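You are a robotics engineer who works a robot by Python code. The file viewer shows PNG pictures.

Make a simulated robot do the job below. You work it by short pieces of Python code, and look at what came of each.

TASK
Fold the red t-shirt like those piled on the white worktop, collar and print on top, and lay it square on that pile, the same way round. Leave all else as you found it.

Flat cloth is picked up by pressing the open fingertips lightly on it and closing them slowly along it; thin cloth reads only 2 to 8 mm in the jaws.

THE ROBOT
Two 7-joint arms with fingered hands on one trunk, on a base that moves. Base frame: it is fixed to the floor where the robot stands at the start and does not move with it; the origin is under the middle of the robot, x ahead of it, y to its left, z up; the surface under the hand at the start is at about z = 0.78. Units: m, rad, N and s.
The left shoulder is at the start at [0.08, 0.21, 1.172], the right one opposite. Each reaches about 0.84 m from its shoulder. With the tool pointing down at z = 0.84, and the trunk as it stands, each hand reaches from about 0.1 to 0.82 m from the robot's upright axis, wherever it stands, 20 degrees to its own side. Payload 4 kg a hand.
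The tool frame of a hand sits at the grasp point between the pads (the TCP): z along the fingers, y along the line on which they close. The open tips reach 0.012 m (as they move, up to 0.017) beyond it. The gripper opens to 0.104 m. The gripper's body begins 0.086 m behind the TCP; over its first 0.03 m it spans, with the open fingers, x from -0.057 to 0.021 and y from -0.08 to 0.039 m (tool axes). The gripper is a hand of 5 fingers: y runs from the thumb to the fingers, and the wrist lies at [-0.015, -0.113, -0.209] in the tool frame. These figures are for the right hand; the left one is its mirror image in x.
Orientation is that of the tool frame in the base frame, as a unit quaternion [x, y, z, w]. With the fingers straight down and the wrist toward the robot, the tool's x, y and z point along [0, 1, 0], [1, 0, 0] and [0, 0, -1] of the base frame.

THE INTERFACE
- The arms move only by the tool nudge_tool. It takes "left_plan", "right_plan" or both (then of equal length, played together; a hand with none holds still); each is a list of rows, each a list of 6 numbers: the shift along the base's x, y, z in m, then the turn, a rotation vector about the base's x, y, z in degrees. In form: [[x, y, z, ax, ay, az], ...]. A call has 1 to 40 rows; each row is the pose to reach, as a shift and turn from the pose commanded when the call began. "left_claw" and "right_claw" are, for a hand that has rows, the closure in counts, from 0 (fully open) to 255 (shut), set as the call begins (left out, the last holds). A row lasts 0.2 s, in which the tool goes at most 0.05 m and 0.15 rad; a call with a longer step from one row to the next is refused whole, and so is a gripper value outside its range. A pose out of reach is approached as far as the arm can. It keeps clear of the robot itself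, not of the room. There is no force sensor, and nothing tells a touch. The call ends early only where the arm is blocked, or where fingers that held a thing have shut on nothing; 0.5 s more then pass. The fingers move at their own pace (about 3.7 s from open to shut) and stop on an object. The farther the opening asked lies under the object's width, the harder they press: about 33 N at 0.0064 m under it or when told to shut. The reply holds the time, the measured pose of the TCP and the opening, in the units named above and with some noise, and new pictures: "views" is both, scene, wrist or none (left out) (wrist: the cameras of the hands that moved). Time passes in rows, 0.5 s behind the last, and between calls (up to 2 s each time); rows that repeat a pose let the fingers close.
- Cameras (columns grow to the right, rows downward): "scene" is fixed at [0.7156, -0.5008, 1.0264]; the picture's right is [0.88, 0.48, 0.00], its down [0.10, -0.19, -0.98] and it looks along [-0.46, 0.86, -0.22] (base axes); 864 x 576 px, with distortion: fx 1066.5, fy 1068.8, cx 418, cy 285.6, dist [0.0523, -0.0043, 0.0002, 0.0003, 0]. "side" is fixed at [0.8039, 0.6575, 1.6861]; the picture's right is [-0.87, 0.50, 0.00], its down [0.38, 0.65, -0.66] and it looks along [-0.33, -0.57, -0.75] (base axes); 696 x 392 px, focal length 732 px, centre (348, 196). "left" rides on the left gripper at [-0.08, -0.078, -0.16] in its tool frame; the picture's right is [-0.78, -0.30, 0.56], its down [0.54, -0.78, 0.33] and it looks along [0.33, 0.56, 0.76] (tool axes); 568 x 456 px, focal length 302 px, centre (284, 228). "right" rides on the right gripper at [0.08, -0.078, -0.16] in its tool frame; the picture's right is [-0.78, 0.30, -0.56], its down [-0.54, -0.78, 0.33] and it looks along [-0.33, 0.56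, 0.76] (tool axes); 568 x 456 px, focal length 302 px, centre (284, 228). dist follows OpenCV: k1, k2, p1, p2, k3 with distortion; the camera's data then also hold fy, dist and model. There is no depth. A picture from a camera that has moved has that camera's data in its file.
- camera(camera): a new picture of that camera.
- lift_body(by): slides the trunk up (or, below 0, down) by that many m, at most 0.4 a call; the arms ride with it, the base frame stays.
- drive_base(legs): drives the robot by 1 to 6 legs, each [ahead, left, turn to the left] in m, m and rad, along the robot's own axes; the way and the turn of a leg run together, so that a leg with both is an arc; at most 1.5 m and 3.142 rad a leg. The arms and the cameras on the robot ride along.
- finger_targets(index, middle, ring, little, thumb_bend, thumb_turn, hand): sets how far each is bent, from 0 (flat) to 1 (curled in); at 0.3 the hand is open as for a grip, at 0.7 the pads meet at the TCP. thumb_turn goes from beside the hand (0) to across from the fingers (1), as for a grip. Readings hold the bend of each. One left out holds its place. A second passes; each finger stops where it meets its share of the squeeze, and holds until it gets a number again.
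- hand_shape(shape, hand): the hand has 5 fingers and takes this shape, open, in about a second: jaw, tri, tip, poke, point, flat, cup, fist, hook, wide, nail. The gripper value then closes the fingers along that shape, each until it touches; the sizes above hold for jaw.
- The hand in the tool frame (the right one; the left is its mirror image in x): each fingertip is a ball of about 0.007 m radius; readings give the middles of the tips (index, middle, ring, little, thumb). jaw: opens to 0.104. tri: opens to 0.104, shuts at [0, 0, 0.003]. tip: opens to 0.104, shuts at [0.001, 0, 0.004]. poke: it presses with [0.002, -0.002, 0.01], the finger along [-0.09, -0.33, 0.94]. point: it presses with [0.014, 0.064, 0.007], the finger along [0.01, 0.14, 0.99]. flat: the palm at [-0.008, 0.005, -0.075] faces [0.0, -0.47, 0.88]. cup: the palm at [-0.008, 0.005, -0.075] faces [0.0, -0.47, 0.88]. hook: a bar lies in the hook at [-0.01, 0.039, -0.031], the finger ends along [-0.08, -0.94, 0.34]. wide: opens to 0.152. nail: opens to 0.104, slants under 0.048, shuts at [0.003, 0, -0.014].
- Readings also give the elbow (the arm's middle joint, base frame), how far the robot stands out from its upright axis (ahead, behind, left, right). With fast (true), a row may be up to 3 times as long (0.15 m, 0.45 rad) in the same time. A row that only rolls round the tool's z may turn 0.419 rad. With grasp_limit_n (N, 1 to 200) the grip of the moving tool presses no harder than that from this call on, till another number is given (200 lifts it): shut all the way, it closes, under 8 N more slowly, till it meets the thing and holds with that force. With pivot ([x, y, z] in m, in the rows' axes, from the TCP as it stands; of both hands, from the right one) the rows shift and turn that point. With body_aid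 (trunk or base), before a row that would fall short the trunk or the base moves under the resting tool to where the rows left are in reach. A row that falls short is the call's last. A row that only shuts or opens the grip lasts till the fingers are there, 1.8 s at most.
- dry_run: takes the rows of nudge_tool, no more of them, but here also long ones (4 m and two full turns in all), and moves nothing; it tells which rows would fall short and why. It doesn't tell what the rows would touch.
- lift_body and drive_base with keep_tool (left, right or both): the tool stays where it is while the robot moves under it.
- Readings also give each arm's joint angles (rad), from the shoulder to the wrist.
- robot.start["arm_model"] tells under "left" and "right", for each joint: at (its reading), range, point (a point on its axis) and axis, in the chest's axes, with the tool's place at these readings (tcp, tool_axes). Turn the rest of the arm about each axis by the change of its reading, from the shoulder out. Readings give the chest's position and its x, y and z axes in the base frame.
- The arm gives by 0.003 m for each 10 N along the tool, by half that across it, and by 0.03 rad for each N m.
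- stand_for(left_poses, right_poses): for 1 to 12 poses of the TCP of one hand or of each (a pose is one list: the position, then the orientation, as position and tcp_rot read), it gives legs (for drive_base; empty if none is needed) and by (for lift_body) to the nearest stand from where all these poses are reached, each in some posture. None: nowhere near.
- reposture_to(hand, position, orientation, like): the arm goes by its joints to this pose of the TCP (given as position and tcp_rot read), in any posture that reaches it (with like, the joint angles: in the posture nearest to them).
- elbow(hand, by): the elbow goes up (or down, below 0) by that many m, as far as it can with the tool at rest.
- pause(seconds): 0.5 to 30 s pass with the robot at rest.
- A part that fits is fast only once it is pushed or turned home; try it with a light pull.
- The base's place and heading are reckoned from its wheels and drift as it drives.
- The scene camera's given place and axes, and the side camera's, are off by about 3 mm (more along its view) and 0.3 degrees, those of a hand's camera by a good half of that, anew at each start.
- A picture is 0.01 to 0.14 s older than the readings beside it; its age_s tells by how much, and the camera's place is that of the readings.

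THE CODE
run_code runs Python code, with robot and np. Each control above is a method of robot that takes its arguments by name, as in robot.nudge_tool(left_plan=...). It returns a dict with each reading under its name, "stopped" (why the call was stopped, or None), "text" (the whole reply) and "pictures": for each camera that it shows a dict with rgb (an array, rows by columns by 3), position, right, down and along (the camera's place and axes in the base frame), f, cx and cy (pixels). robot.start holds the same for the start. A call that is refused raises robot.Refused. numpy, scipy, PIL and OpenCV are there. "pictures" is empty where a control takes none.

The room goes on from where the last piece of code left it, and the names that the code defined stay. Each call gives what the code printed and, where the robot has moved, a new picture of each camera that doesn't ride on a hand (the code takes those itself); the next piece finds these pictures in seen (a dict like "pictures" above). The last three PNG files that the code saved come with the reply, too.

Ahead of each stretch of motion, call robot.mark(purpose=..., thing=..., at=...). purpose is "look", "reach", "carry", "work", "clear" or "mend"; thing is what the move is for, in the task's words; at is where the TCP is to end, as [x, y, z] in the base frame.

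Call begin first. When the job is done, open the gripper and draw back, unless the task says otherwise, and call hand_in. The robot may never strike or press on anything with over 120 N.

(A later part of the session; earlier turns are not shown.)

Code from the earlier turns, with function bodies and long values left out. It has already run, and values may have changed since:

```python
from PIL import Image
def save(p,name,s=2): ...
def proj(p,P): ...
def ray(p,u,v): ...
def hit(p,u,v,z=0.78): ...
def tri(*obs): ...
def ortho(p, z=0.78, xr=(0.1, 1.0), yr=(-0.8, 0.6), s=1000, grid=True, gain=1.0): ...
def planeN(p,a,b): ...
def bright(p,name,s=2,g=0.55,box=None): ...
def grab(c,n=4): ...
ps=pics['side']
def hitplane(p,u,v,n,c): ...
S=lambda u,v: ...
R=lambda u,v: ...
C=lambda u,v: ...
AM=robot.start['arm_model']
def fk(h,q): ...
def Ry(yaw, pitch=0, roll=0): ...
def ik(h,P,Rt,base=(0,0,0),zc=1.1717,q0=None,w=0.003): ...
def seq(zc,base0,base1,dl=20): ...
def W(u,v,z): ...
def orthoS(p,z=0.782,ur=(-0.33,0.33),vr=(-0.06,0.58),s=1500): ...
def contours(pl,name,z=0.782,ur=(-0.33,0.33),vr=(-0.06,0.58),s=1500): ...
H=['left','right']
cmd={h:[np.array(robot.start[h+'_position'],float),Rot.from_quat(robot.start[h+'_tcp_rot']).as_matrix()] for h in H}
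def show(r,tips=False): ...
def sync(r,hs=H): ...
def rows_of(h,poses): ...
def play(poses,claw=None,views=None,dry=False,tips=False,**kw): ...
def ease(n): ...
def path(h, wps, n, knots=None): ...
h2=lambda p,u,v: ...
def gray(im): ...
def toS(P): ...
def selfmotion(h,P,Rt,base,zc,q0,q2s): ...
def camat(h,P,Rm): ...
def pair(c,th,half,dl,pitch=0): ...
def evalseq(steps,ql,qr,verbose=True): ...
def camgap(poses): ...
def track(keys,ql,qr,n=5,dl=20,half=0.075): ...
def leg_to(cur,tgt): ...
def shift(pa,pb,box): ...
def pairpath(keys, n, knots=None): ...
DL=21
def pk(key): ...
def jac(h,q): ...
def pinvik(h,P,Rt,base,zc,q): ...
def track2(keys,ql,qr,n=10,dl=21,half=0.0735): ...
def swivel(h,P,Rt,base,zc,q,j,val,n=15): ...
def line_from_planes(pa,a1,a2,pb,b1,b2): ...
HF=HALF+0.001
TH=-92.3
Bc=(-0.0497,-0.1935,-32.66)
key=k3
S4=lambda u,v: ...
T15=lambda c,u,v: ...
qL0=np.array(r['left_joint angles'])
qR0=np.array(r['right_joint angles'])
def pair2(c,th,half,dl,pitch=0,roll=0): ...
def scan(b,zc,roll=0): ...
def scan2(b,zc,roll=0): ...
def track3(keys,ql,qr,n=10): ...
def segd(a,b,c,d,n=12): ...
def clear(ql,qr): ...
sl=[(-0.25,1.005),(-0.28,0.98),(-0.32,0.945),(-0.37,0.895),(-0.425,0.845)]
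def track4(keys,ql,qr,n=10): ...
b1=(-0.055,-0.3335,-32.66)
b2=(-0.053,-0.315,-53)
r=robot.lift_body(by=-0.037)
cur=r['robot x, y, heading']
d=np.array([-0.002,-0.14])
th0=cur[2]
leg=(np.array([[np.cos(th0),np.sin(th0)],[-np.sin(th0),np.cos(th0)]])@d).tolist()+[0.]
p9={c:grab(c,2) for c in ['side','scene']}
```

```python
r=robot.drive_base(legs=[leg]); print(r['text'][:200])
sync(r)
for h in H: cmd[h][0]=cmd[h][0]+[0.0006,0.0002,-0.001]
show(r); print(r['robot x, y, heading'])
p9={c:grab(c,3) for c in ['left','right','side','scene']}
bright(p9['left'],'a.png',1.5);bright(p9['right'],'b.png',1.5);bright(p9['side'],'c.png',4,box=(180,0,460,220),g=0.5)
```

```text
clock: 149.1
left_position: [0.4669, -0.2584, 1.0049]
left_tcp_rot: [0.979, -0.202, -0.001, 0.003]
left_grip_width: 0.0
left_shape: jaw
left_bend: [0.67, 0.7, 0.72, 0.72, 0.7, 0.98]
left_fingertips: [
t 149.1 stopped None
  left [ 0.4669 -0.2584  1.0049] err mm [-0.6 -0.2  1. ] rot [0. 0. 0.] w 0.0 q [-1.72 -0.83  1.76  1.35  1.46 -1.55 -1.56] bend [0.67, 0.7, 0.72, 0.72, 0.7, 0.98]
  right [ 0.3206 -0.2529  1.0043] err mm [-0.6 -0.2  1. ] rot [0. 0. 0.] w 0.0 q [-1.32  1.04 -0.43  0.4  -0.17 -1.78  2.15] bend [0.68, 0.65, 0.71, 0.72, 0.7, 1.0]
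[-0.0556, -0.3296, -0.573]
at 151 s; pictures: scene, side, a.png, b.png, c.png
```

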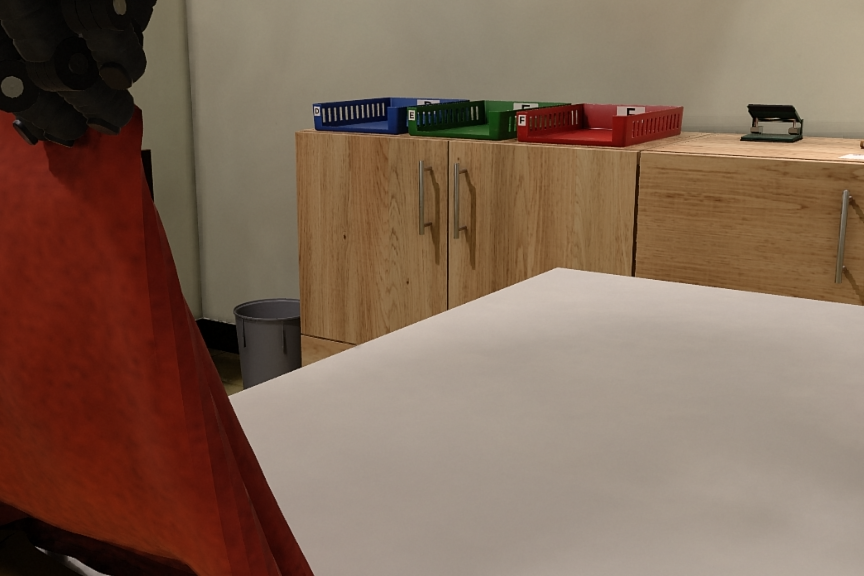

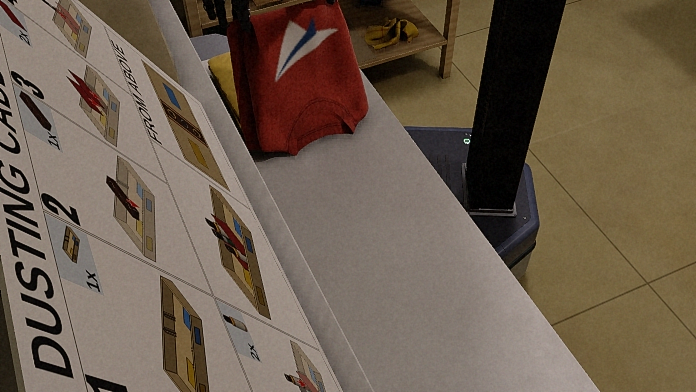

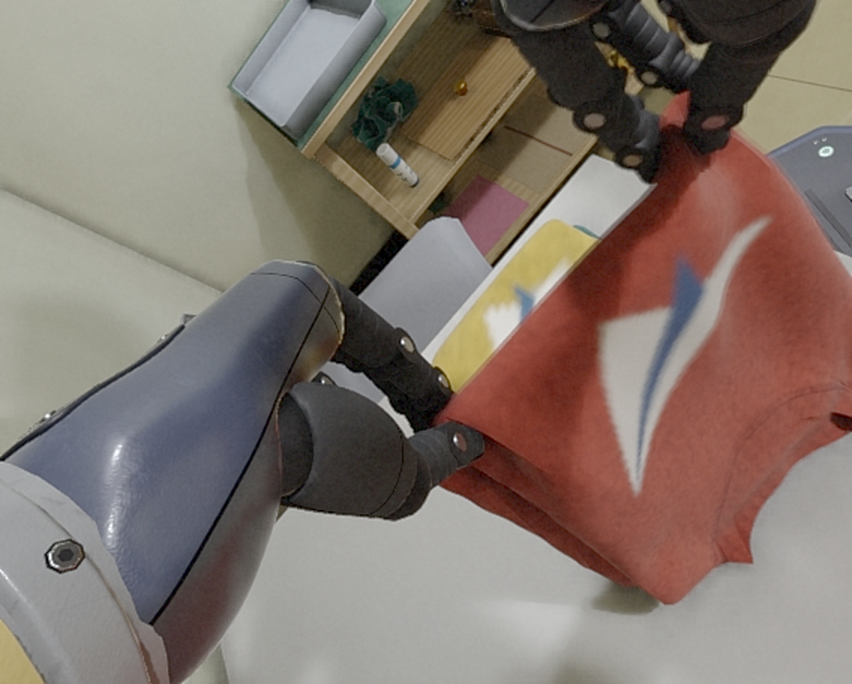

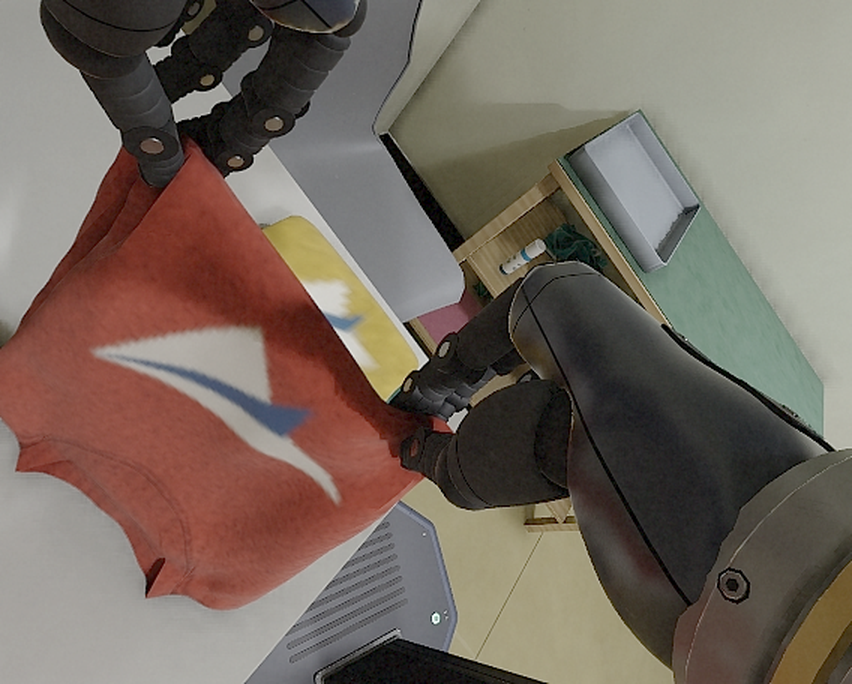

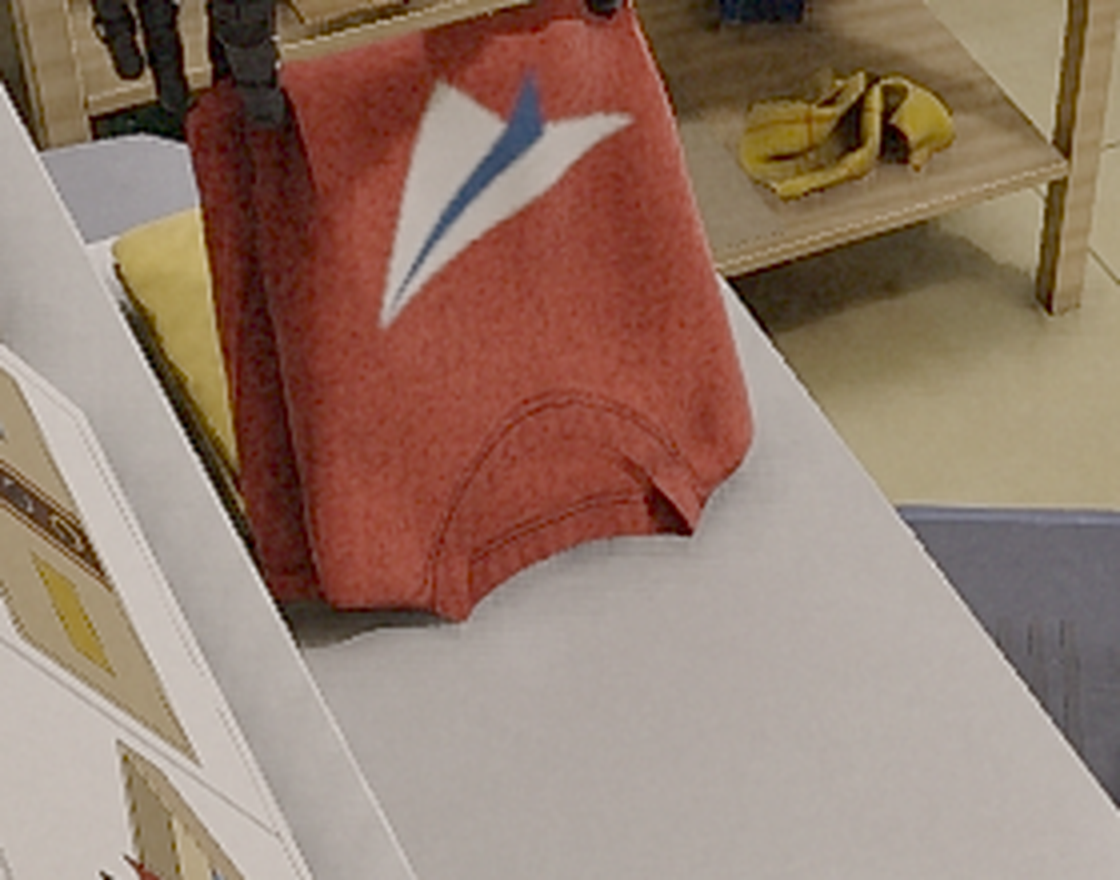

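```python
p10={c:grab(c,4) for c in ['left','right','side','scene']}
bright(p10['side'],'a.png',2,0.7)
bright(p10['scene'],'b.png',1.3,0.7)
A=Image.new('RGB',(568*2,456))
for i,h in enumerate(H):
    A.paste(Image.fromarray((255*(p10[h]['rgb']/255.)**0.6).astype('u1')),(568*i,0))
A=A.resize((1704,684),Image.LANCZOS);A.save('c.png')
print(H)
```

```text
['left', 'right']
at 152 s; pictures: a.png, b.png, c.png
```

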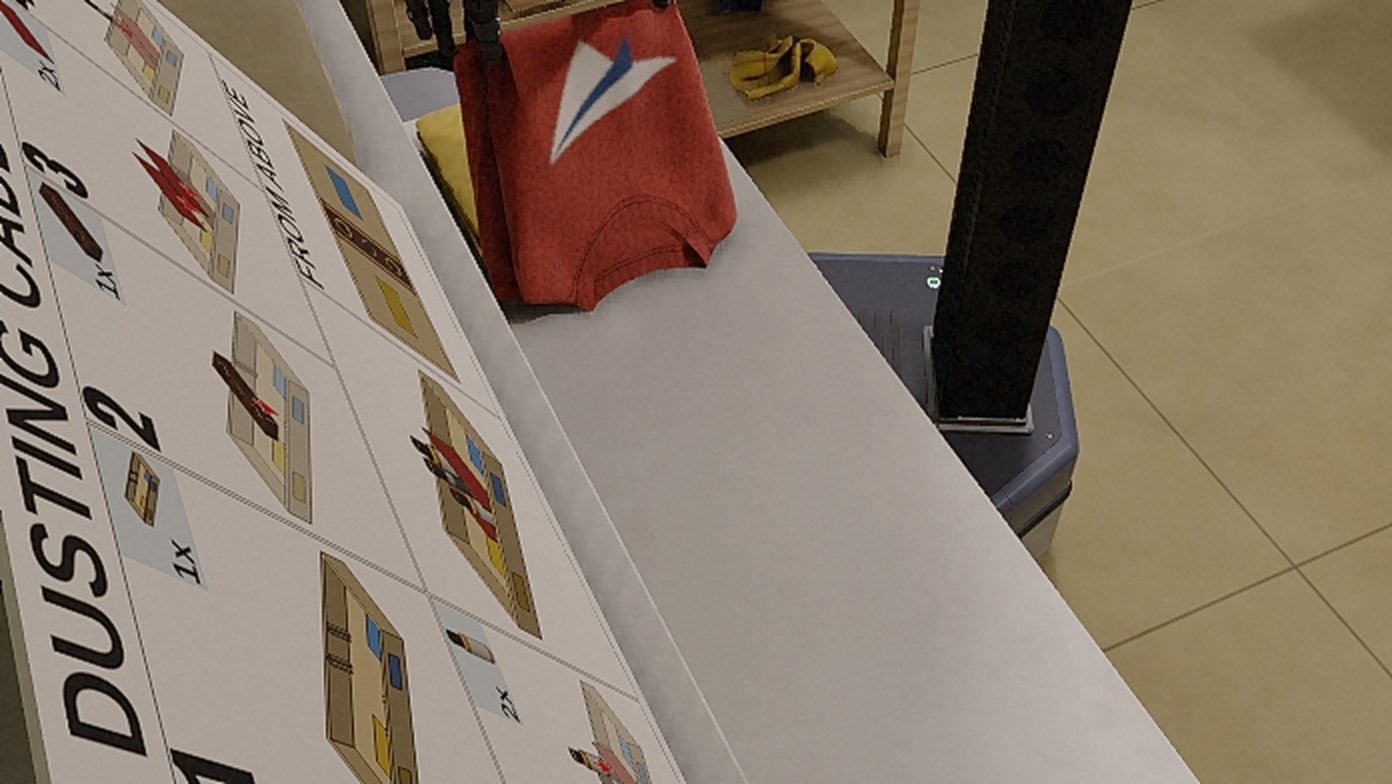

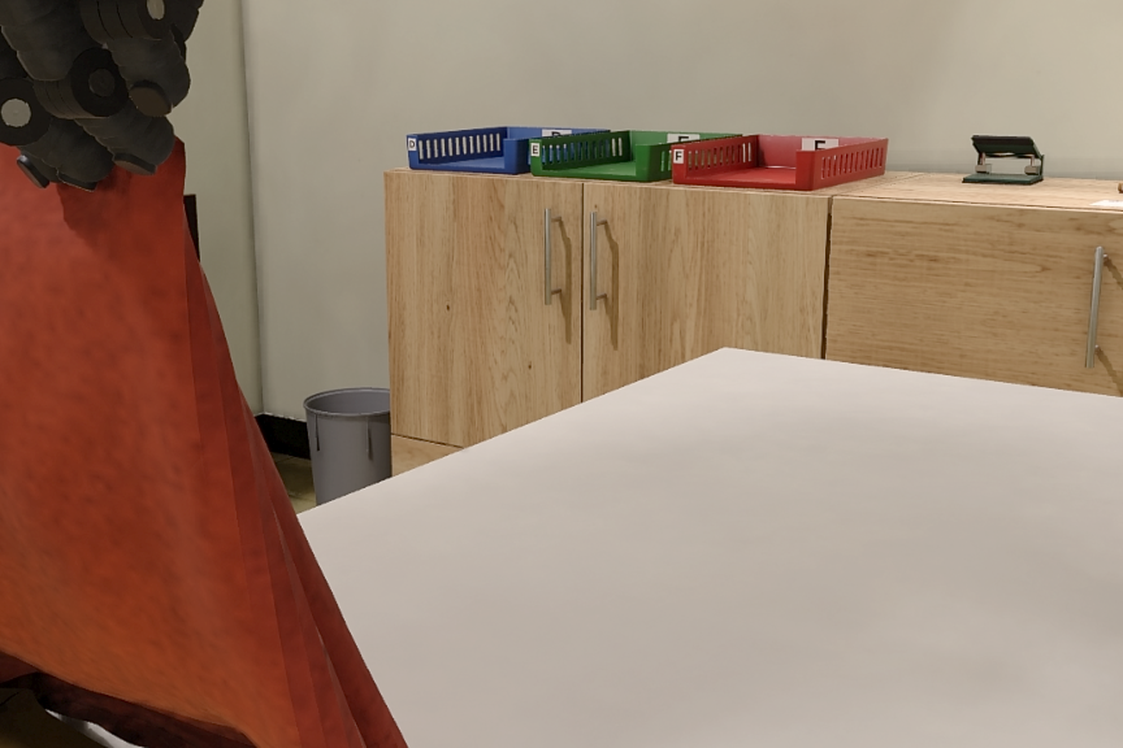

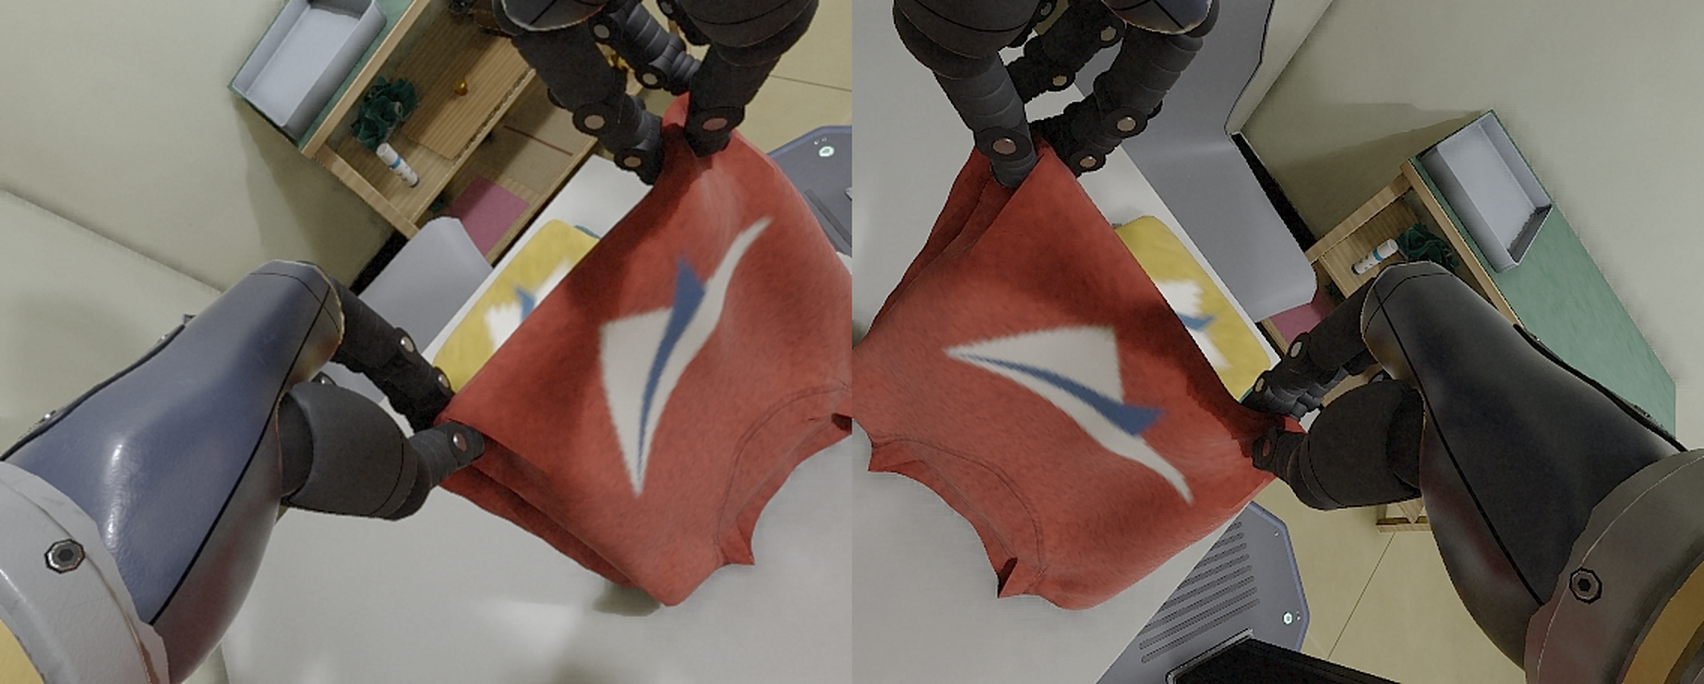

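```python
c0=(cmd['left'][0]+cmd['right'][0])/2; key=[*c0,TH,HF,DL,0]
print(np.round(key,4))
k1=[0.393,-0.295,0.968,TH,HF,DL,0]
ps1=pairpath([key,k1],6)
print(camgap(ps1))
play(ps1,dry=True)
```

```text
[ 3.9440e-01 -2.5550e-01  1.0036e+00 -9.2300e+01  7.3500e-02  2.1000e+01
  0.0000e+00]
0.054
every row is in reach
left fingertips at the last pose, as now bent (base frame): [[0.456, -0.302, 0.964], [0.468, -0.305, 0.965], [0.489, -0.309, 0.969], [0.504, -0.316, 0.981], [0.461, -0.287, 0.966]]
right fingertips at the last pose, as now bent (base frame): [[0.326, -0.295, 0.964], [0.312, -0.305, 0.962], [0.291, -0.303, 0.969], [0.279, -0.308, 0.981], [0.31, -0.288, 0.966]]
at 152 s; pictures: scene, side
```

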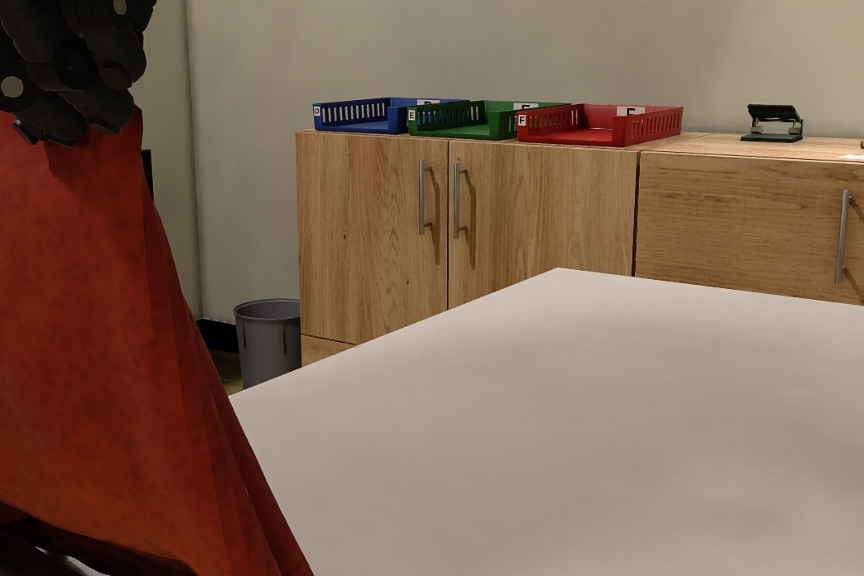

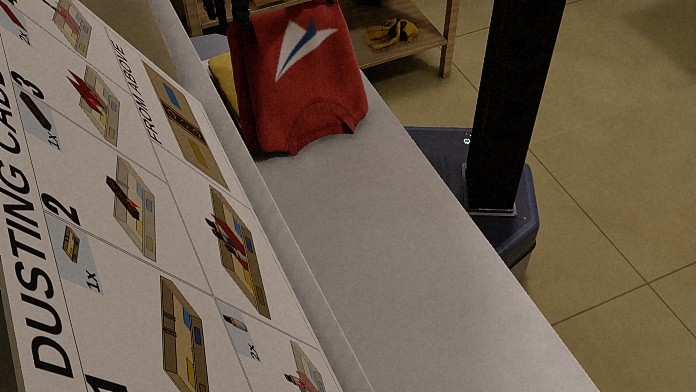

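```python
robot.mark(purpose='carry',thing='red t-shirt onto the pile',at=[0.39,-0.42,0.845])
r=play(ps1,views='wrist'); key=k1
print(r['robot x, y, heading'],r['chest position'],r['left_elbow'],r['right_elbow'])
ql=np.array(r['left_joint angles']);qr=np.array(r['right_joint angles']);print(clear(ql,qr))
b0=r['robot x, y, heading'];zc=r['chest position'][2]
B0=(b0[0],b0[1],np.degrees(b0[2]));B1=(-0.053,-0.315,-53)
track4([(k1[:3],TH,B0,zc),(k1[:3],TH,B1,zc),((0.392,-0.32,0.945),TH,B1,zc-0.02),((0.391,-0.37,0.895),TH,B1,1.37),((0.39,-0.42,0.845),TH,B1,1.37),((0.39,-0.42,0.90),TH,B1,1.37)],ql,qr)
A=Image.new('RGB',(568*2,456))
for i,h in enumerate(H):
    A.paste(Image.fromarray((255*(r['pictures'][h]['rgb']/255.)**0.6).astype('u1')),(568*i,0))
A=A.resize((1704,684),Image.LANCZOS);A.save('c.png')
```

```text
t 153.3 stopped None
  left [ 0.4658 -0.2974  0.97  ] err mm [-0.6  0.5  2. ] rot [-0.2 -0.3 -0.1] w 0.0 q [-1.82 -0.78  1.73  1.29  1.42 -1.44 -1.55] bend [0.67, 0.7, 0.72, 0.72, 0.7, 0.98]
  right [ 0.3196 -0.2921  0.9692] err mm [ 0.  -0.   1.2] rot [-0.2 -0.2 -0.3] w 0.0 q [-1.22  0.89 -0.45  0.56 -0.2  -1.76  2.13] bend [0.68, 0.65, 0.71, 0.72, 0.7, 1.0]
[-0.0556, -0.3293, -0.571] [-0.051, -0.3314, 1.4098] [0.264, -0.042, 1.194] [0.081, -0.425, 1.208]
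0.12470307685806234
  -> [ 0.39 -0.3   0.97] -92.3 m 0.08 0.19 e 0.000 0.000 [-1.22 -0.72  1.66  1.39  1.37 -1.52 -1.63] [-1.48  1.06 -0.48  0.23 -0.17 -1.53  2.02]
        clear 0.098
  -> [ 0.39 -0.32  0.94] -92.3 m 0.43 0.21 e 0.000 0.000 [-1.28 -0.71  1.66  1.39  1.35 -1.49 -1.58] [-1.4   0.97 -0.5   0.41 -0.19 -1.58  1.98]
        clear 0.112
  -> [ 0.39 -0.37  0.9 ] -92.3 m 0.44 0.39 e 0.000 0.000 [-1.43 -0.65  1.67  1.31  1.31 -1.37 -1.54] [-1.27  0.85 -0.52  0.53 -0.22 -1.54  1.94]
        clear 0.135
  -> [ 0.39 -0.42  0.84] -92.3 m 0.22 0.43 e 0.000 0.000 [-1.65 -0.61  1.71  1.13  1.31 -1.21 -1.57] [-1.19  0.78 -0.53  0.47 -0.25 -1.39  1.94]
        clear 0.159
  -> [ 0.39 -0.42  0.9 ] -92.3 m 0.23 0.43 e 0.000 0.000 [-1.59 -0.66  1.7   1.31  1.3  -1.31 -1.43] [-1.12  0.75 -0.54  0.73 -0.26 -1.58  1.85]
        clear 0.161
at 153 s; pictures: scene, side, c.png
```

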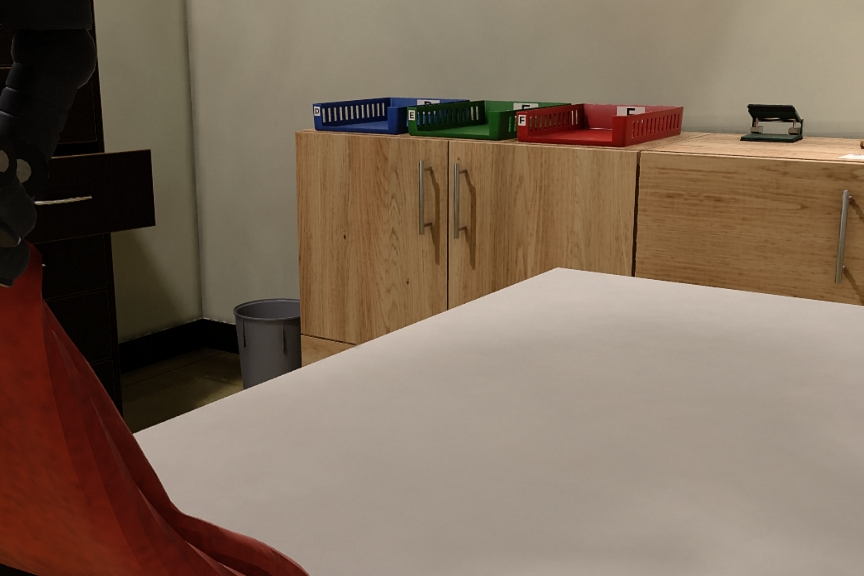

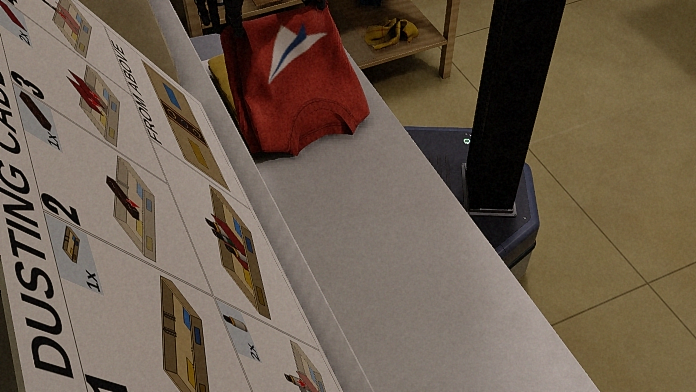

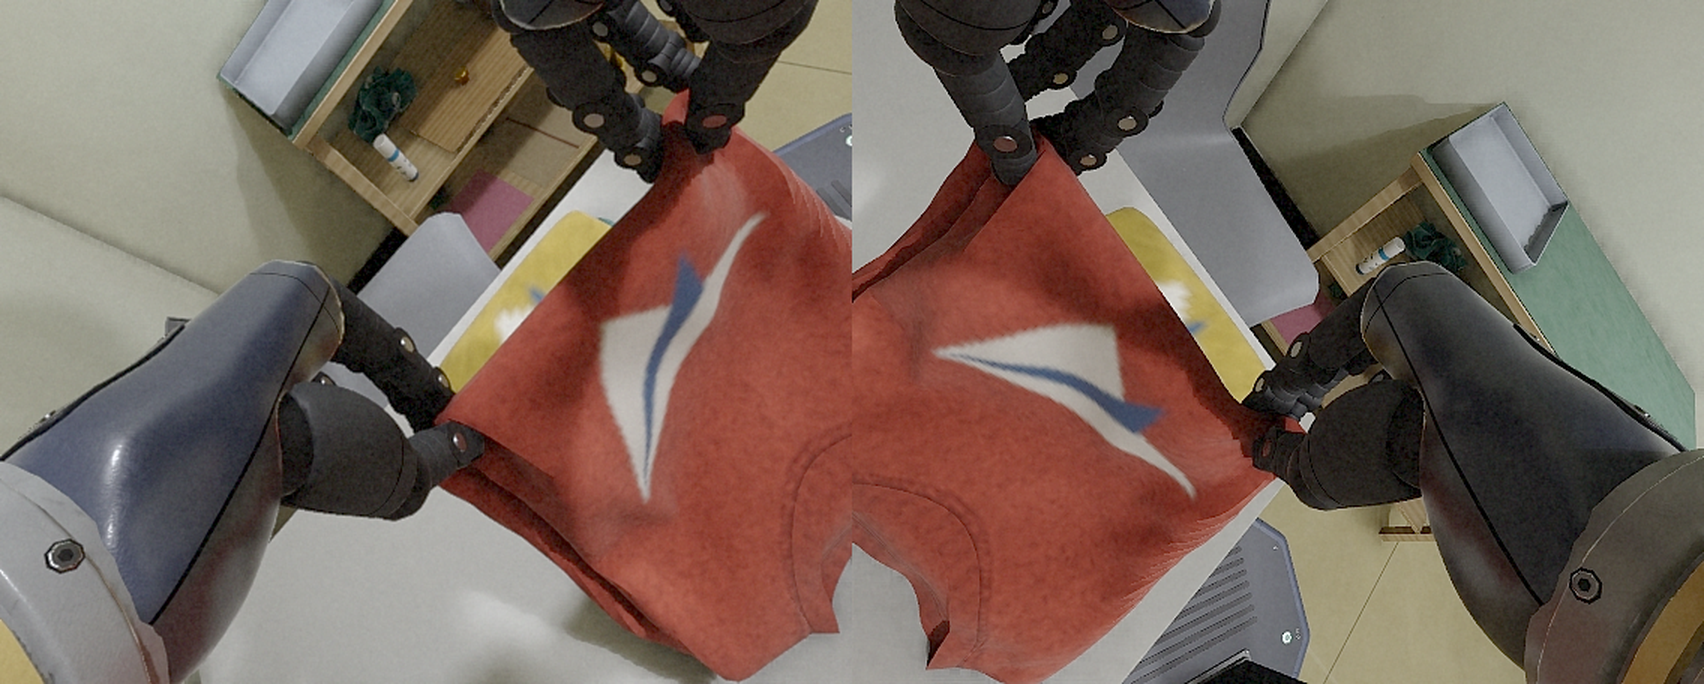

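```python
leg=leg_to(r['robot x, y, heading'],B1);print(leg)
r=robot.drive_base(legs=[leg],keep_tool='both'); show(r); print(r['text'][:400]); sync(r)
print(r['robot x, y, heading'],r['chest position'],r['left_elbow'],r['right_elbow'])
ql=np.array(r['left_joint angles']);qr=np.array(r['right_joint angles']);print(clear(ql,qr))
c0=(cmd['left'][0]+cmd['right'][0])/2; key=[*c0,TH,HF,DL,0]; print(np.round(key,4))
ps2=pairpath([key,[0.392,-0.32,0.945,TH,HF,DL,0],[0.391,-0.37,0.895,TH,HF,DL,0],[0.39,-0.405,0.86,TH,HF,DL,0],[0.39,-0.42,0.845,TH,HF,DL,0]],14)
play(ps2,dry=True)
p11={c:grab(c,3) for c in ['left','right','side']}
A=Image.new('RGB',(568*2,456))
for i,h in enumerate(H):
    A.paste(Image.fromarray((255*(p11[h]['rgb']/255.)**0.6).astype('u1')),(568*i,0))
A=A.resize((1704,684),Image.LANCZOS);A.save('c.png')
```

```text
[-0.007861698076370233, 0.012315193392741071, -0.35402450355699466]
t 156.9 stopped None
  left [ 0.4657 -0.2952  0.9697] err mm [-0.7  2.7  1.7] rot [-0.1  0.   0.3] w 0.0 q [-1.18 -0.72  1.65  1.42  1.36 -1.54 -1.63] bend [0.67, 0.7, 0.72, 0.72, 0.7, 0.98]
  right [ 0.3192 -0.2906  0.9692] err mm [-0.4  1.5  1.2] rot [-0.2 -0.   0.1] w 0.0 q [-1.49  1.04 -0.48  0.28 -0.18 -1.56  2.03] bend [0.68, 0.65, 0.71, 0.72, 0.7, 1.0]
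clock: 156.9
left_position: [0.4657, -0.2952, 0.9697]
left_tcp_rot: [0.98, -0.199, 0.0, 0.001]
left_grip_width: 0.0
left_shape: jaw
left_bend: [0.67, 0.7, 0.72, 0.72, 0.7, 0.98]
left_fingertips: [[-0.0059, 0.0082, 0.0044], [0.006, 0.005, 0.0046], [0.0267, -0.0005, -0.0007], [0.043, 0.0004, -0.0118], [-0.0078, -0.0087, 0.003]]
left_joint angles: [-1.182, -0.719, 1.653, 1.422, 1.363, -1.539, -1.63]

[-0.0508, -0.3181, -0.919] [-0.0486, -0.3176, 1.4094] [0.246, -0.076, 1.183] [0.046, -0.383, 1.243]
0.09525101638721845
[ 3.924e-01 -2.929e-01  9.694e-01 -9.230e+01  7.350e-02  2.100e+01
  0.000e+00]
every row is in reach
left fingertips at the last pose, as now bent (base frame): [[0.453, -0.429, 0.84], [0.466, -0.431, 0.841], [0.487, -0.434, 0.845], [0.501, -0.442, 0.857], [0.458, -0.412, 0.842]]
right fingertips at the last pose, as now bent (base frame): [[0.323, -0.421, 0.84], [0.31, -0.431, 0.838], [0.289, -0.428, 0.845], [0.276, -0.434, 0.857], [0.307, -0.414, 0.842]]
at 157 s; pictures: scene, side, c.png
```

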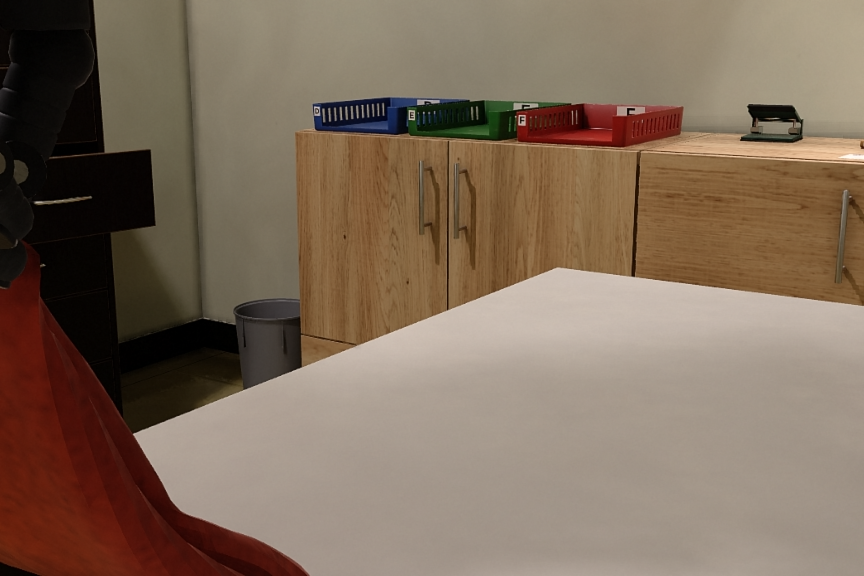

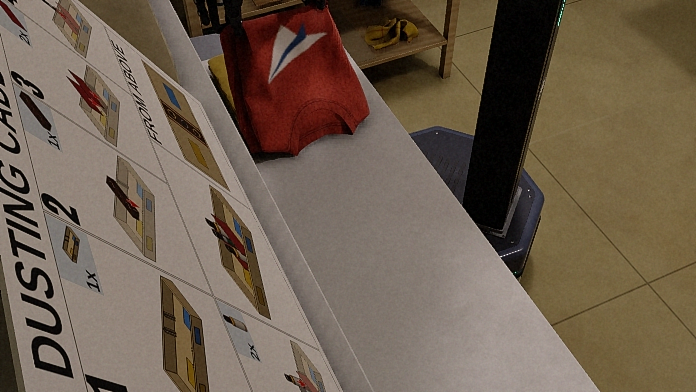

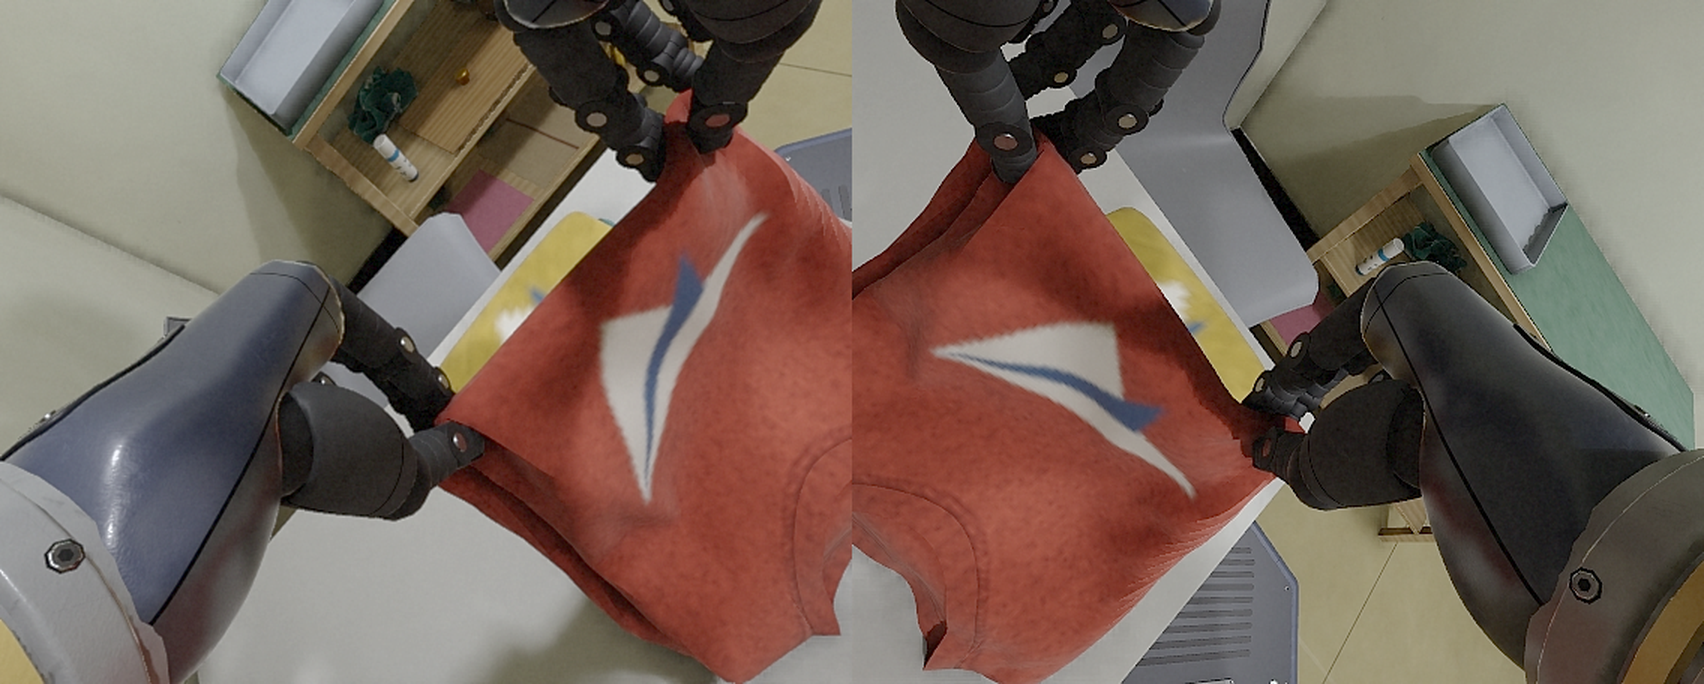

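```python
ims=[ortho(p11[h],0.808,(0.25,0.56),(-0.5,-0.08),1800) for h in H]
W=ims[0].width;Hh=ims[0].height
A=Image.new('RGB',(W*2,Hh*2))
A.paste(ims[0],(0,0));A.paste(ims[1],(W,0))
A.paste(ortho(p11['side'],0.80,(0.25,0.56),(-0.5,-0.08),1800),(0,Hh));A.paste(ortho(ps,0.81,(0.25,0.56),(-0.5,-0.08),1800),(W,Hh))
A.save('a.png')
bright(p11['side'],'b.png',5,0.6,(190,0,400,180))
```

```text
at 157 s; pictures: a.png, b.png
```

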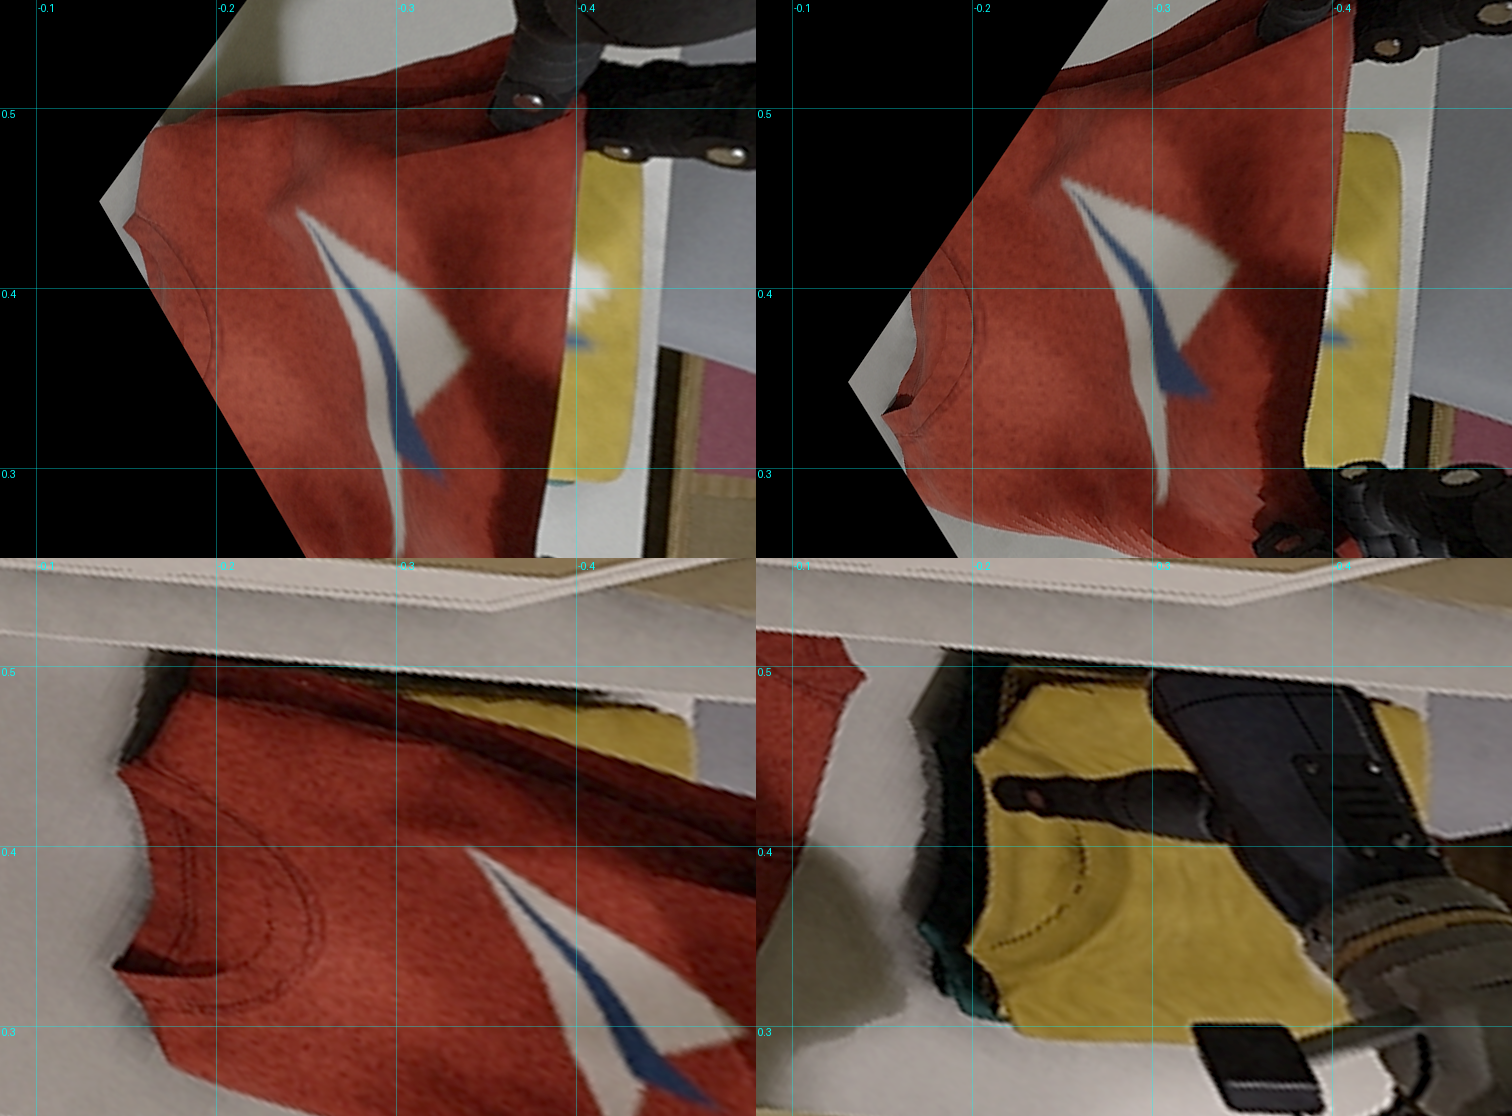

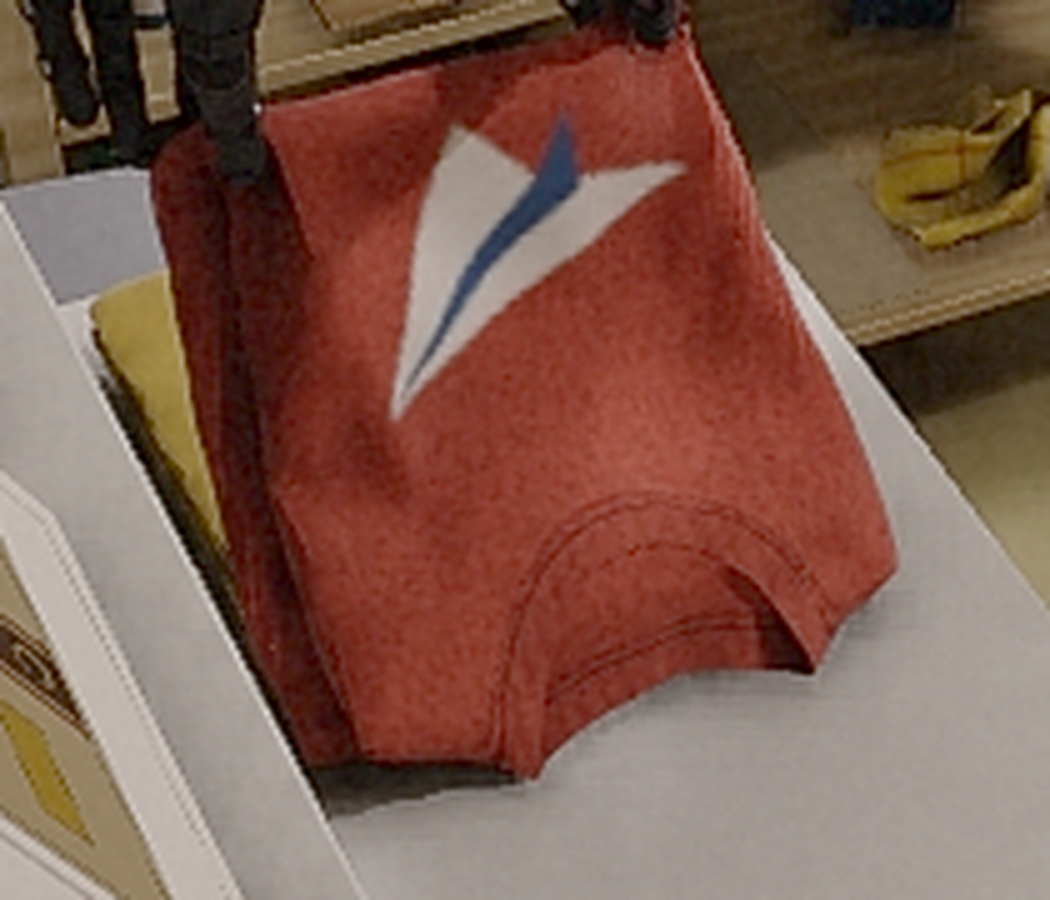

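```python
b=r['robot x, y, heading'];Bc=(b[0],b[1],np.degrees(b[2]));zc=r['chest position'][2]
for pt in (10,20):
    KK=[key,[0.394,-0.333,0.958,TH,HF,DL,pt*0.2],[0.394,-0.376,0.919,TH,HF,DL,pt*0.5],[0.393,-0.405,0.879,TH,HF,DL,pt*0.8],[0.392,-0.422,0.845,TH,HF,DL,pt]]
    pp=pairpath(KK,14); print('pitch',pt,'tool z',pp['left'][-1][1][:,2].round(2),camgap(pp))
    play(pp,dry=True)
    a,bq=ql.copy(),qr.copy()
    for (L_,R_) in zip(pp['left'],pp['right']):
        a,el,ml=pinvik('left',*L_,np.array(Bc),zc,a); bq,er,mr=pinvik('right',*R_,np.array(Bc),zc,bq)
    print(a.round(2),bq.round(2),round(el,4),round(er,4),round(ml,2),round(mr,2),round(clear(a,bq),3))
print(np.round(AM['left']['range'],2).tolist())
```

```text
pitch 10 tool z [ 0.01  0.17 -0.98] 0.054
every row is in reach
left fingertips at the last pose, as now bent (base frame): [[0.455, -0.43, 0.839], [0.468, -0.432, 0.84], [0.489, -0.436, 0.843], [0.503, -0.445, 0.854], [0.46, -0.414, 0.844]]
right fingertips at the last pose, as now bent (base frame): [[0.325, -0.422, 0.84], [0.312, -0.431, 0.836], [0.291, -0.43, 0.843], [0.278, -0.438, 0.854], [0.309, -0.415, 0.843]]
[-1.83 -0.63  1.7   0.99  1.22 -1.14 -1.45] [-1.13  0.73 -0.47  0.45 -0.19 -1.19  1.9 ] 0.0002 0.0001 0.04 0.42 0.182
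pitch 20 tool z [ 0.01  0.34 -0.94] 0.054
left hand would fall short: row 13, 14 (row 13: joint 1 at its end (1 is at the shoulder); short by 0.01 m and 0.017 rad; another posture of the arm reaches the last pose; with body_aid the robot looks for a place from which the rows are in reach)
left fingertips at the last pose, as now bent (base frame): [[0.456, -0.429, 0.839], [0.468, -0.431, 0.839], [0.489, -0.436, 0.842], [0.503, -0.447, 0.851], [0.46, -0.414, 0.846]]
right fingertips at the last pose, as now bent (base frame): [[0.325, -0.421, 0.84], [0.312, -0.429, 0.834], [0.291, -0.43, 0.841], [0.278, -0.439, 0.85], [0.309, -0.415, 0.844]]
[-1.83 -0.89  1.28  1.11  1.44 -1.02 -1.09] [-1.03  0.65 -0.41  0.6  -0.1  -1.14  1.77] 0.263 0.0002 0.04 0.57 0.232
[[-1.87, 1.87], [-1.15, 2.16], [-2.57, 2.57], [0.03, 2.57], [-2.86, 2.86], [-2.01, 2.01], [-3.0, 3.0]]
at 157 s; pictures: scene, side
```

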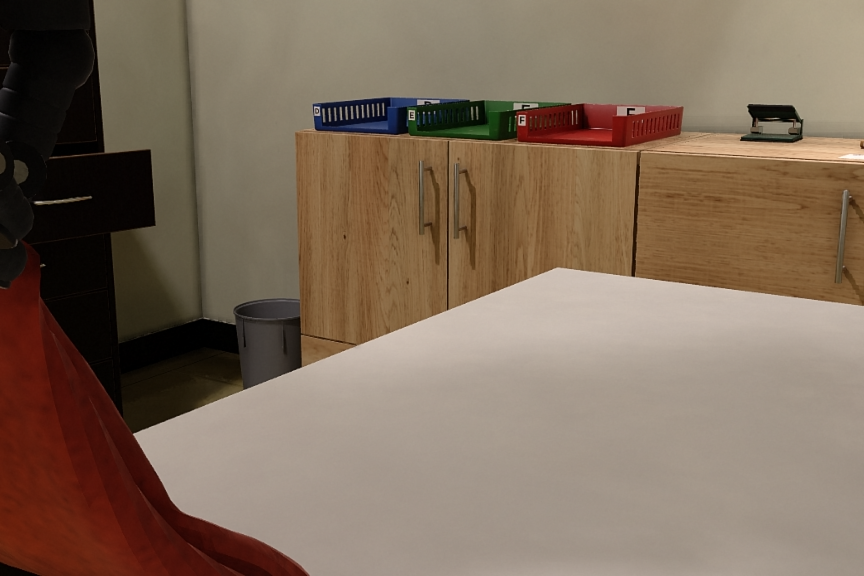

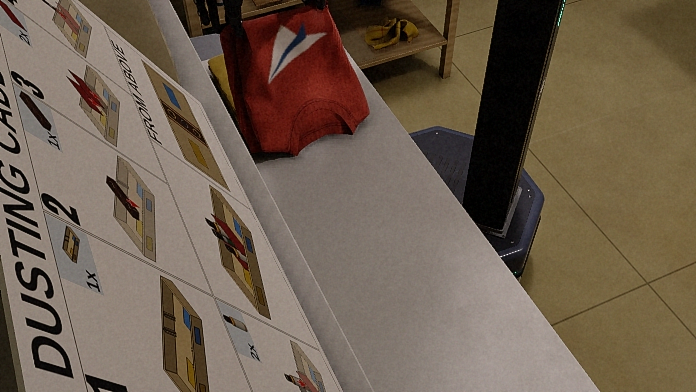

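```python
k2=[0.393,-0.402,0.882,TH,HF,DL,7]
KK=[key,[0.395,-0.333,0.958,TH,HF,DL,2],[0.395,-0.375,0.92,TH,HF,DL,5],k2]
pp=pairpath(KK,13)
r=play(pp); key=k2
def look(n=3,z=0.82):
    P={c:grab(c,n) for c in ['left','right','side']}
    ims=[ortho(P[h],z,(0.25,0.56),(-0.5,-0.08),1800) for h in H]
    W=ims[0].width;Hh=ims[0].height
    A=Image.new('RGB',(W*2,Hh*2))
    A.paste(ims[0],(0,0));A.paste(ims[1],(W,0))
    A.paste(ortho(P['side'],z,(0.25,0.56),(-0.5,-0.08),1800),(0,Hh));A.paste(ortho(ps,0.815,(0.25,0.56),(-0.5,-0.08),1800),(W,Hh))
    A.save('a.png')
    bright(P['side'],'b.png',5,0.6,(190,0,400,180))
    A=Image.new('RGB',(568*2,456))
    for i,h in enumerate(H):
        A.paste(Image.fromarray((255*(P[h]['rgb']/255.)**0.6).astype('u1')),(568*i,0))
    A=A.resize((1704,684),Image.LANCZOS);A.save('c.png')
    return P
p12=look()
```

```text
t 160.0 stopped None
  left [ 0.4661 -0.4053  0.8824] err mm [-0.3 -0.4  0.4] rot [ 0.3 -0.  -0.2] w 0.0 q [-1.63 -0.64  1.65  1.18  1.22 -1.24 -1.45] bend [0.67, 0.7, 0.72, 0.72, 0.7, 0.98]
  right [ 0.3199 -0.4002  0.8824] err mm [ 0.3 -1.1  0.4] rot [-0.2 -0.3 -0.3] w 0.0 q [-1.17  0.73 -0.48  0.57 -0.22 -1.37  1.92] bend [0.69, 0.66, 0.71, 0.72, 0.7, 1.0]
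at 160 s; pictures: scene, side, a.png, b.png, c.png
```

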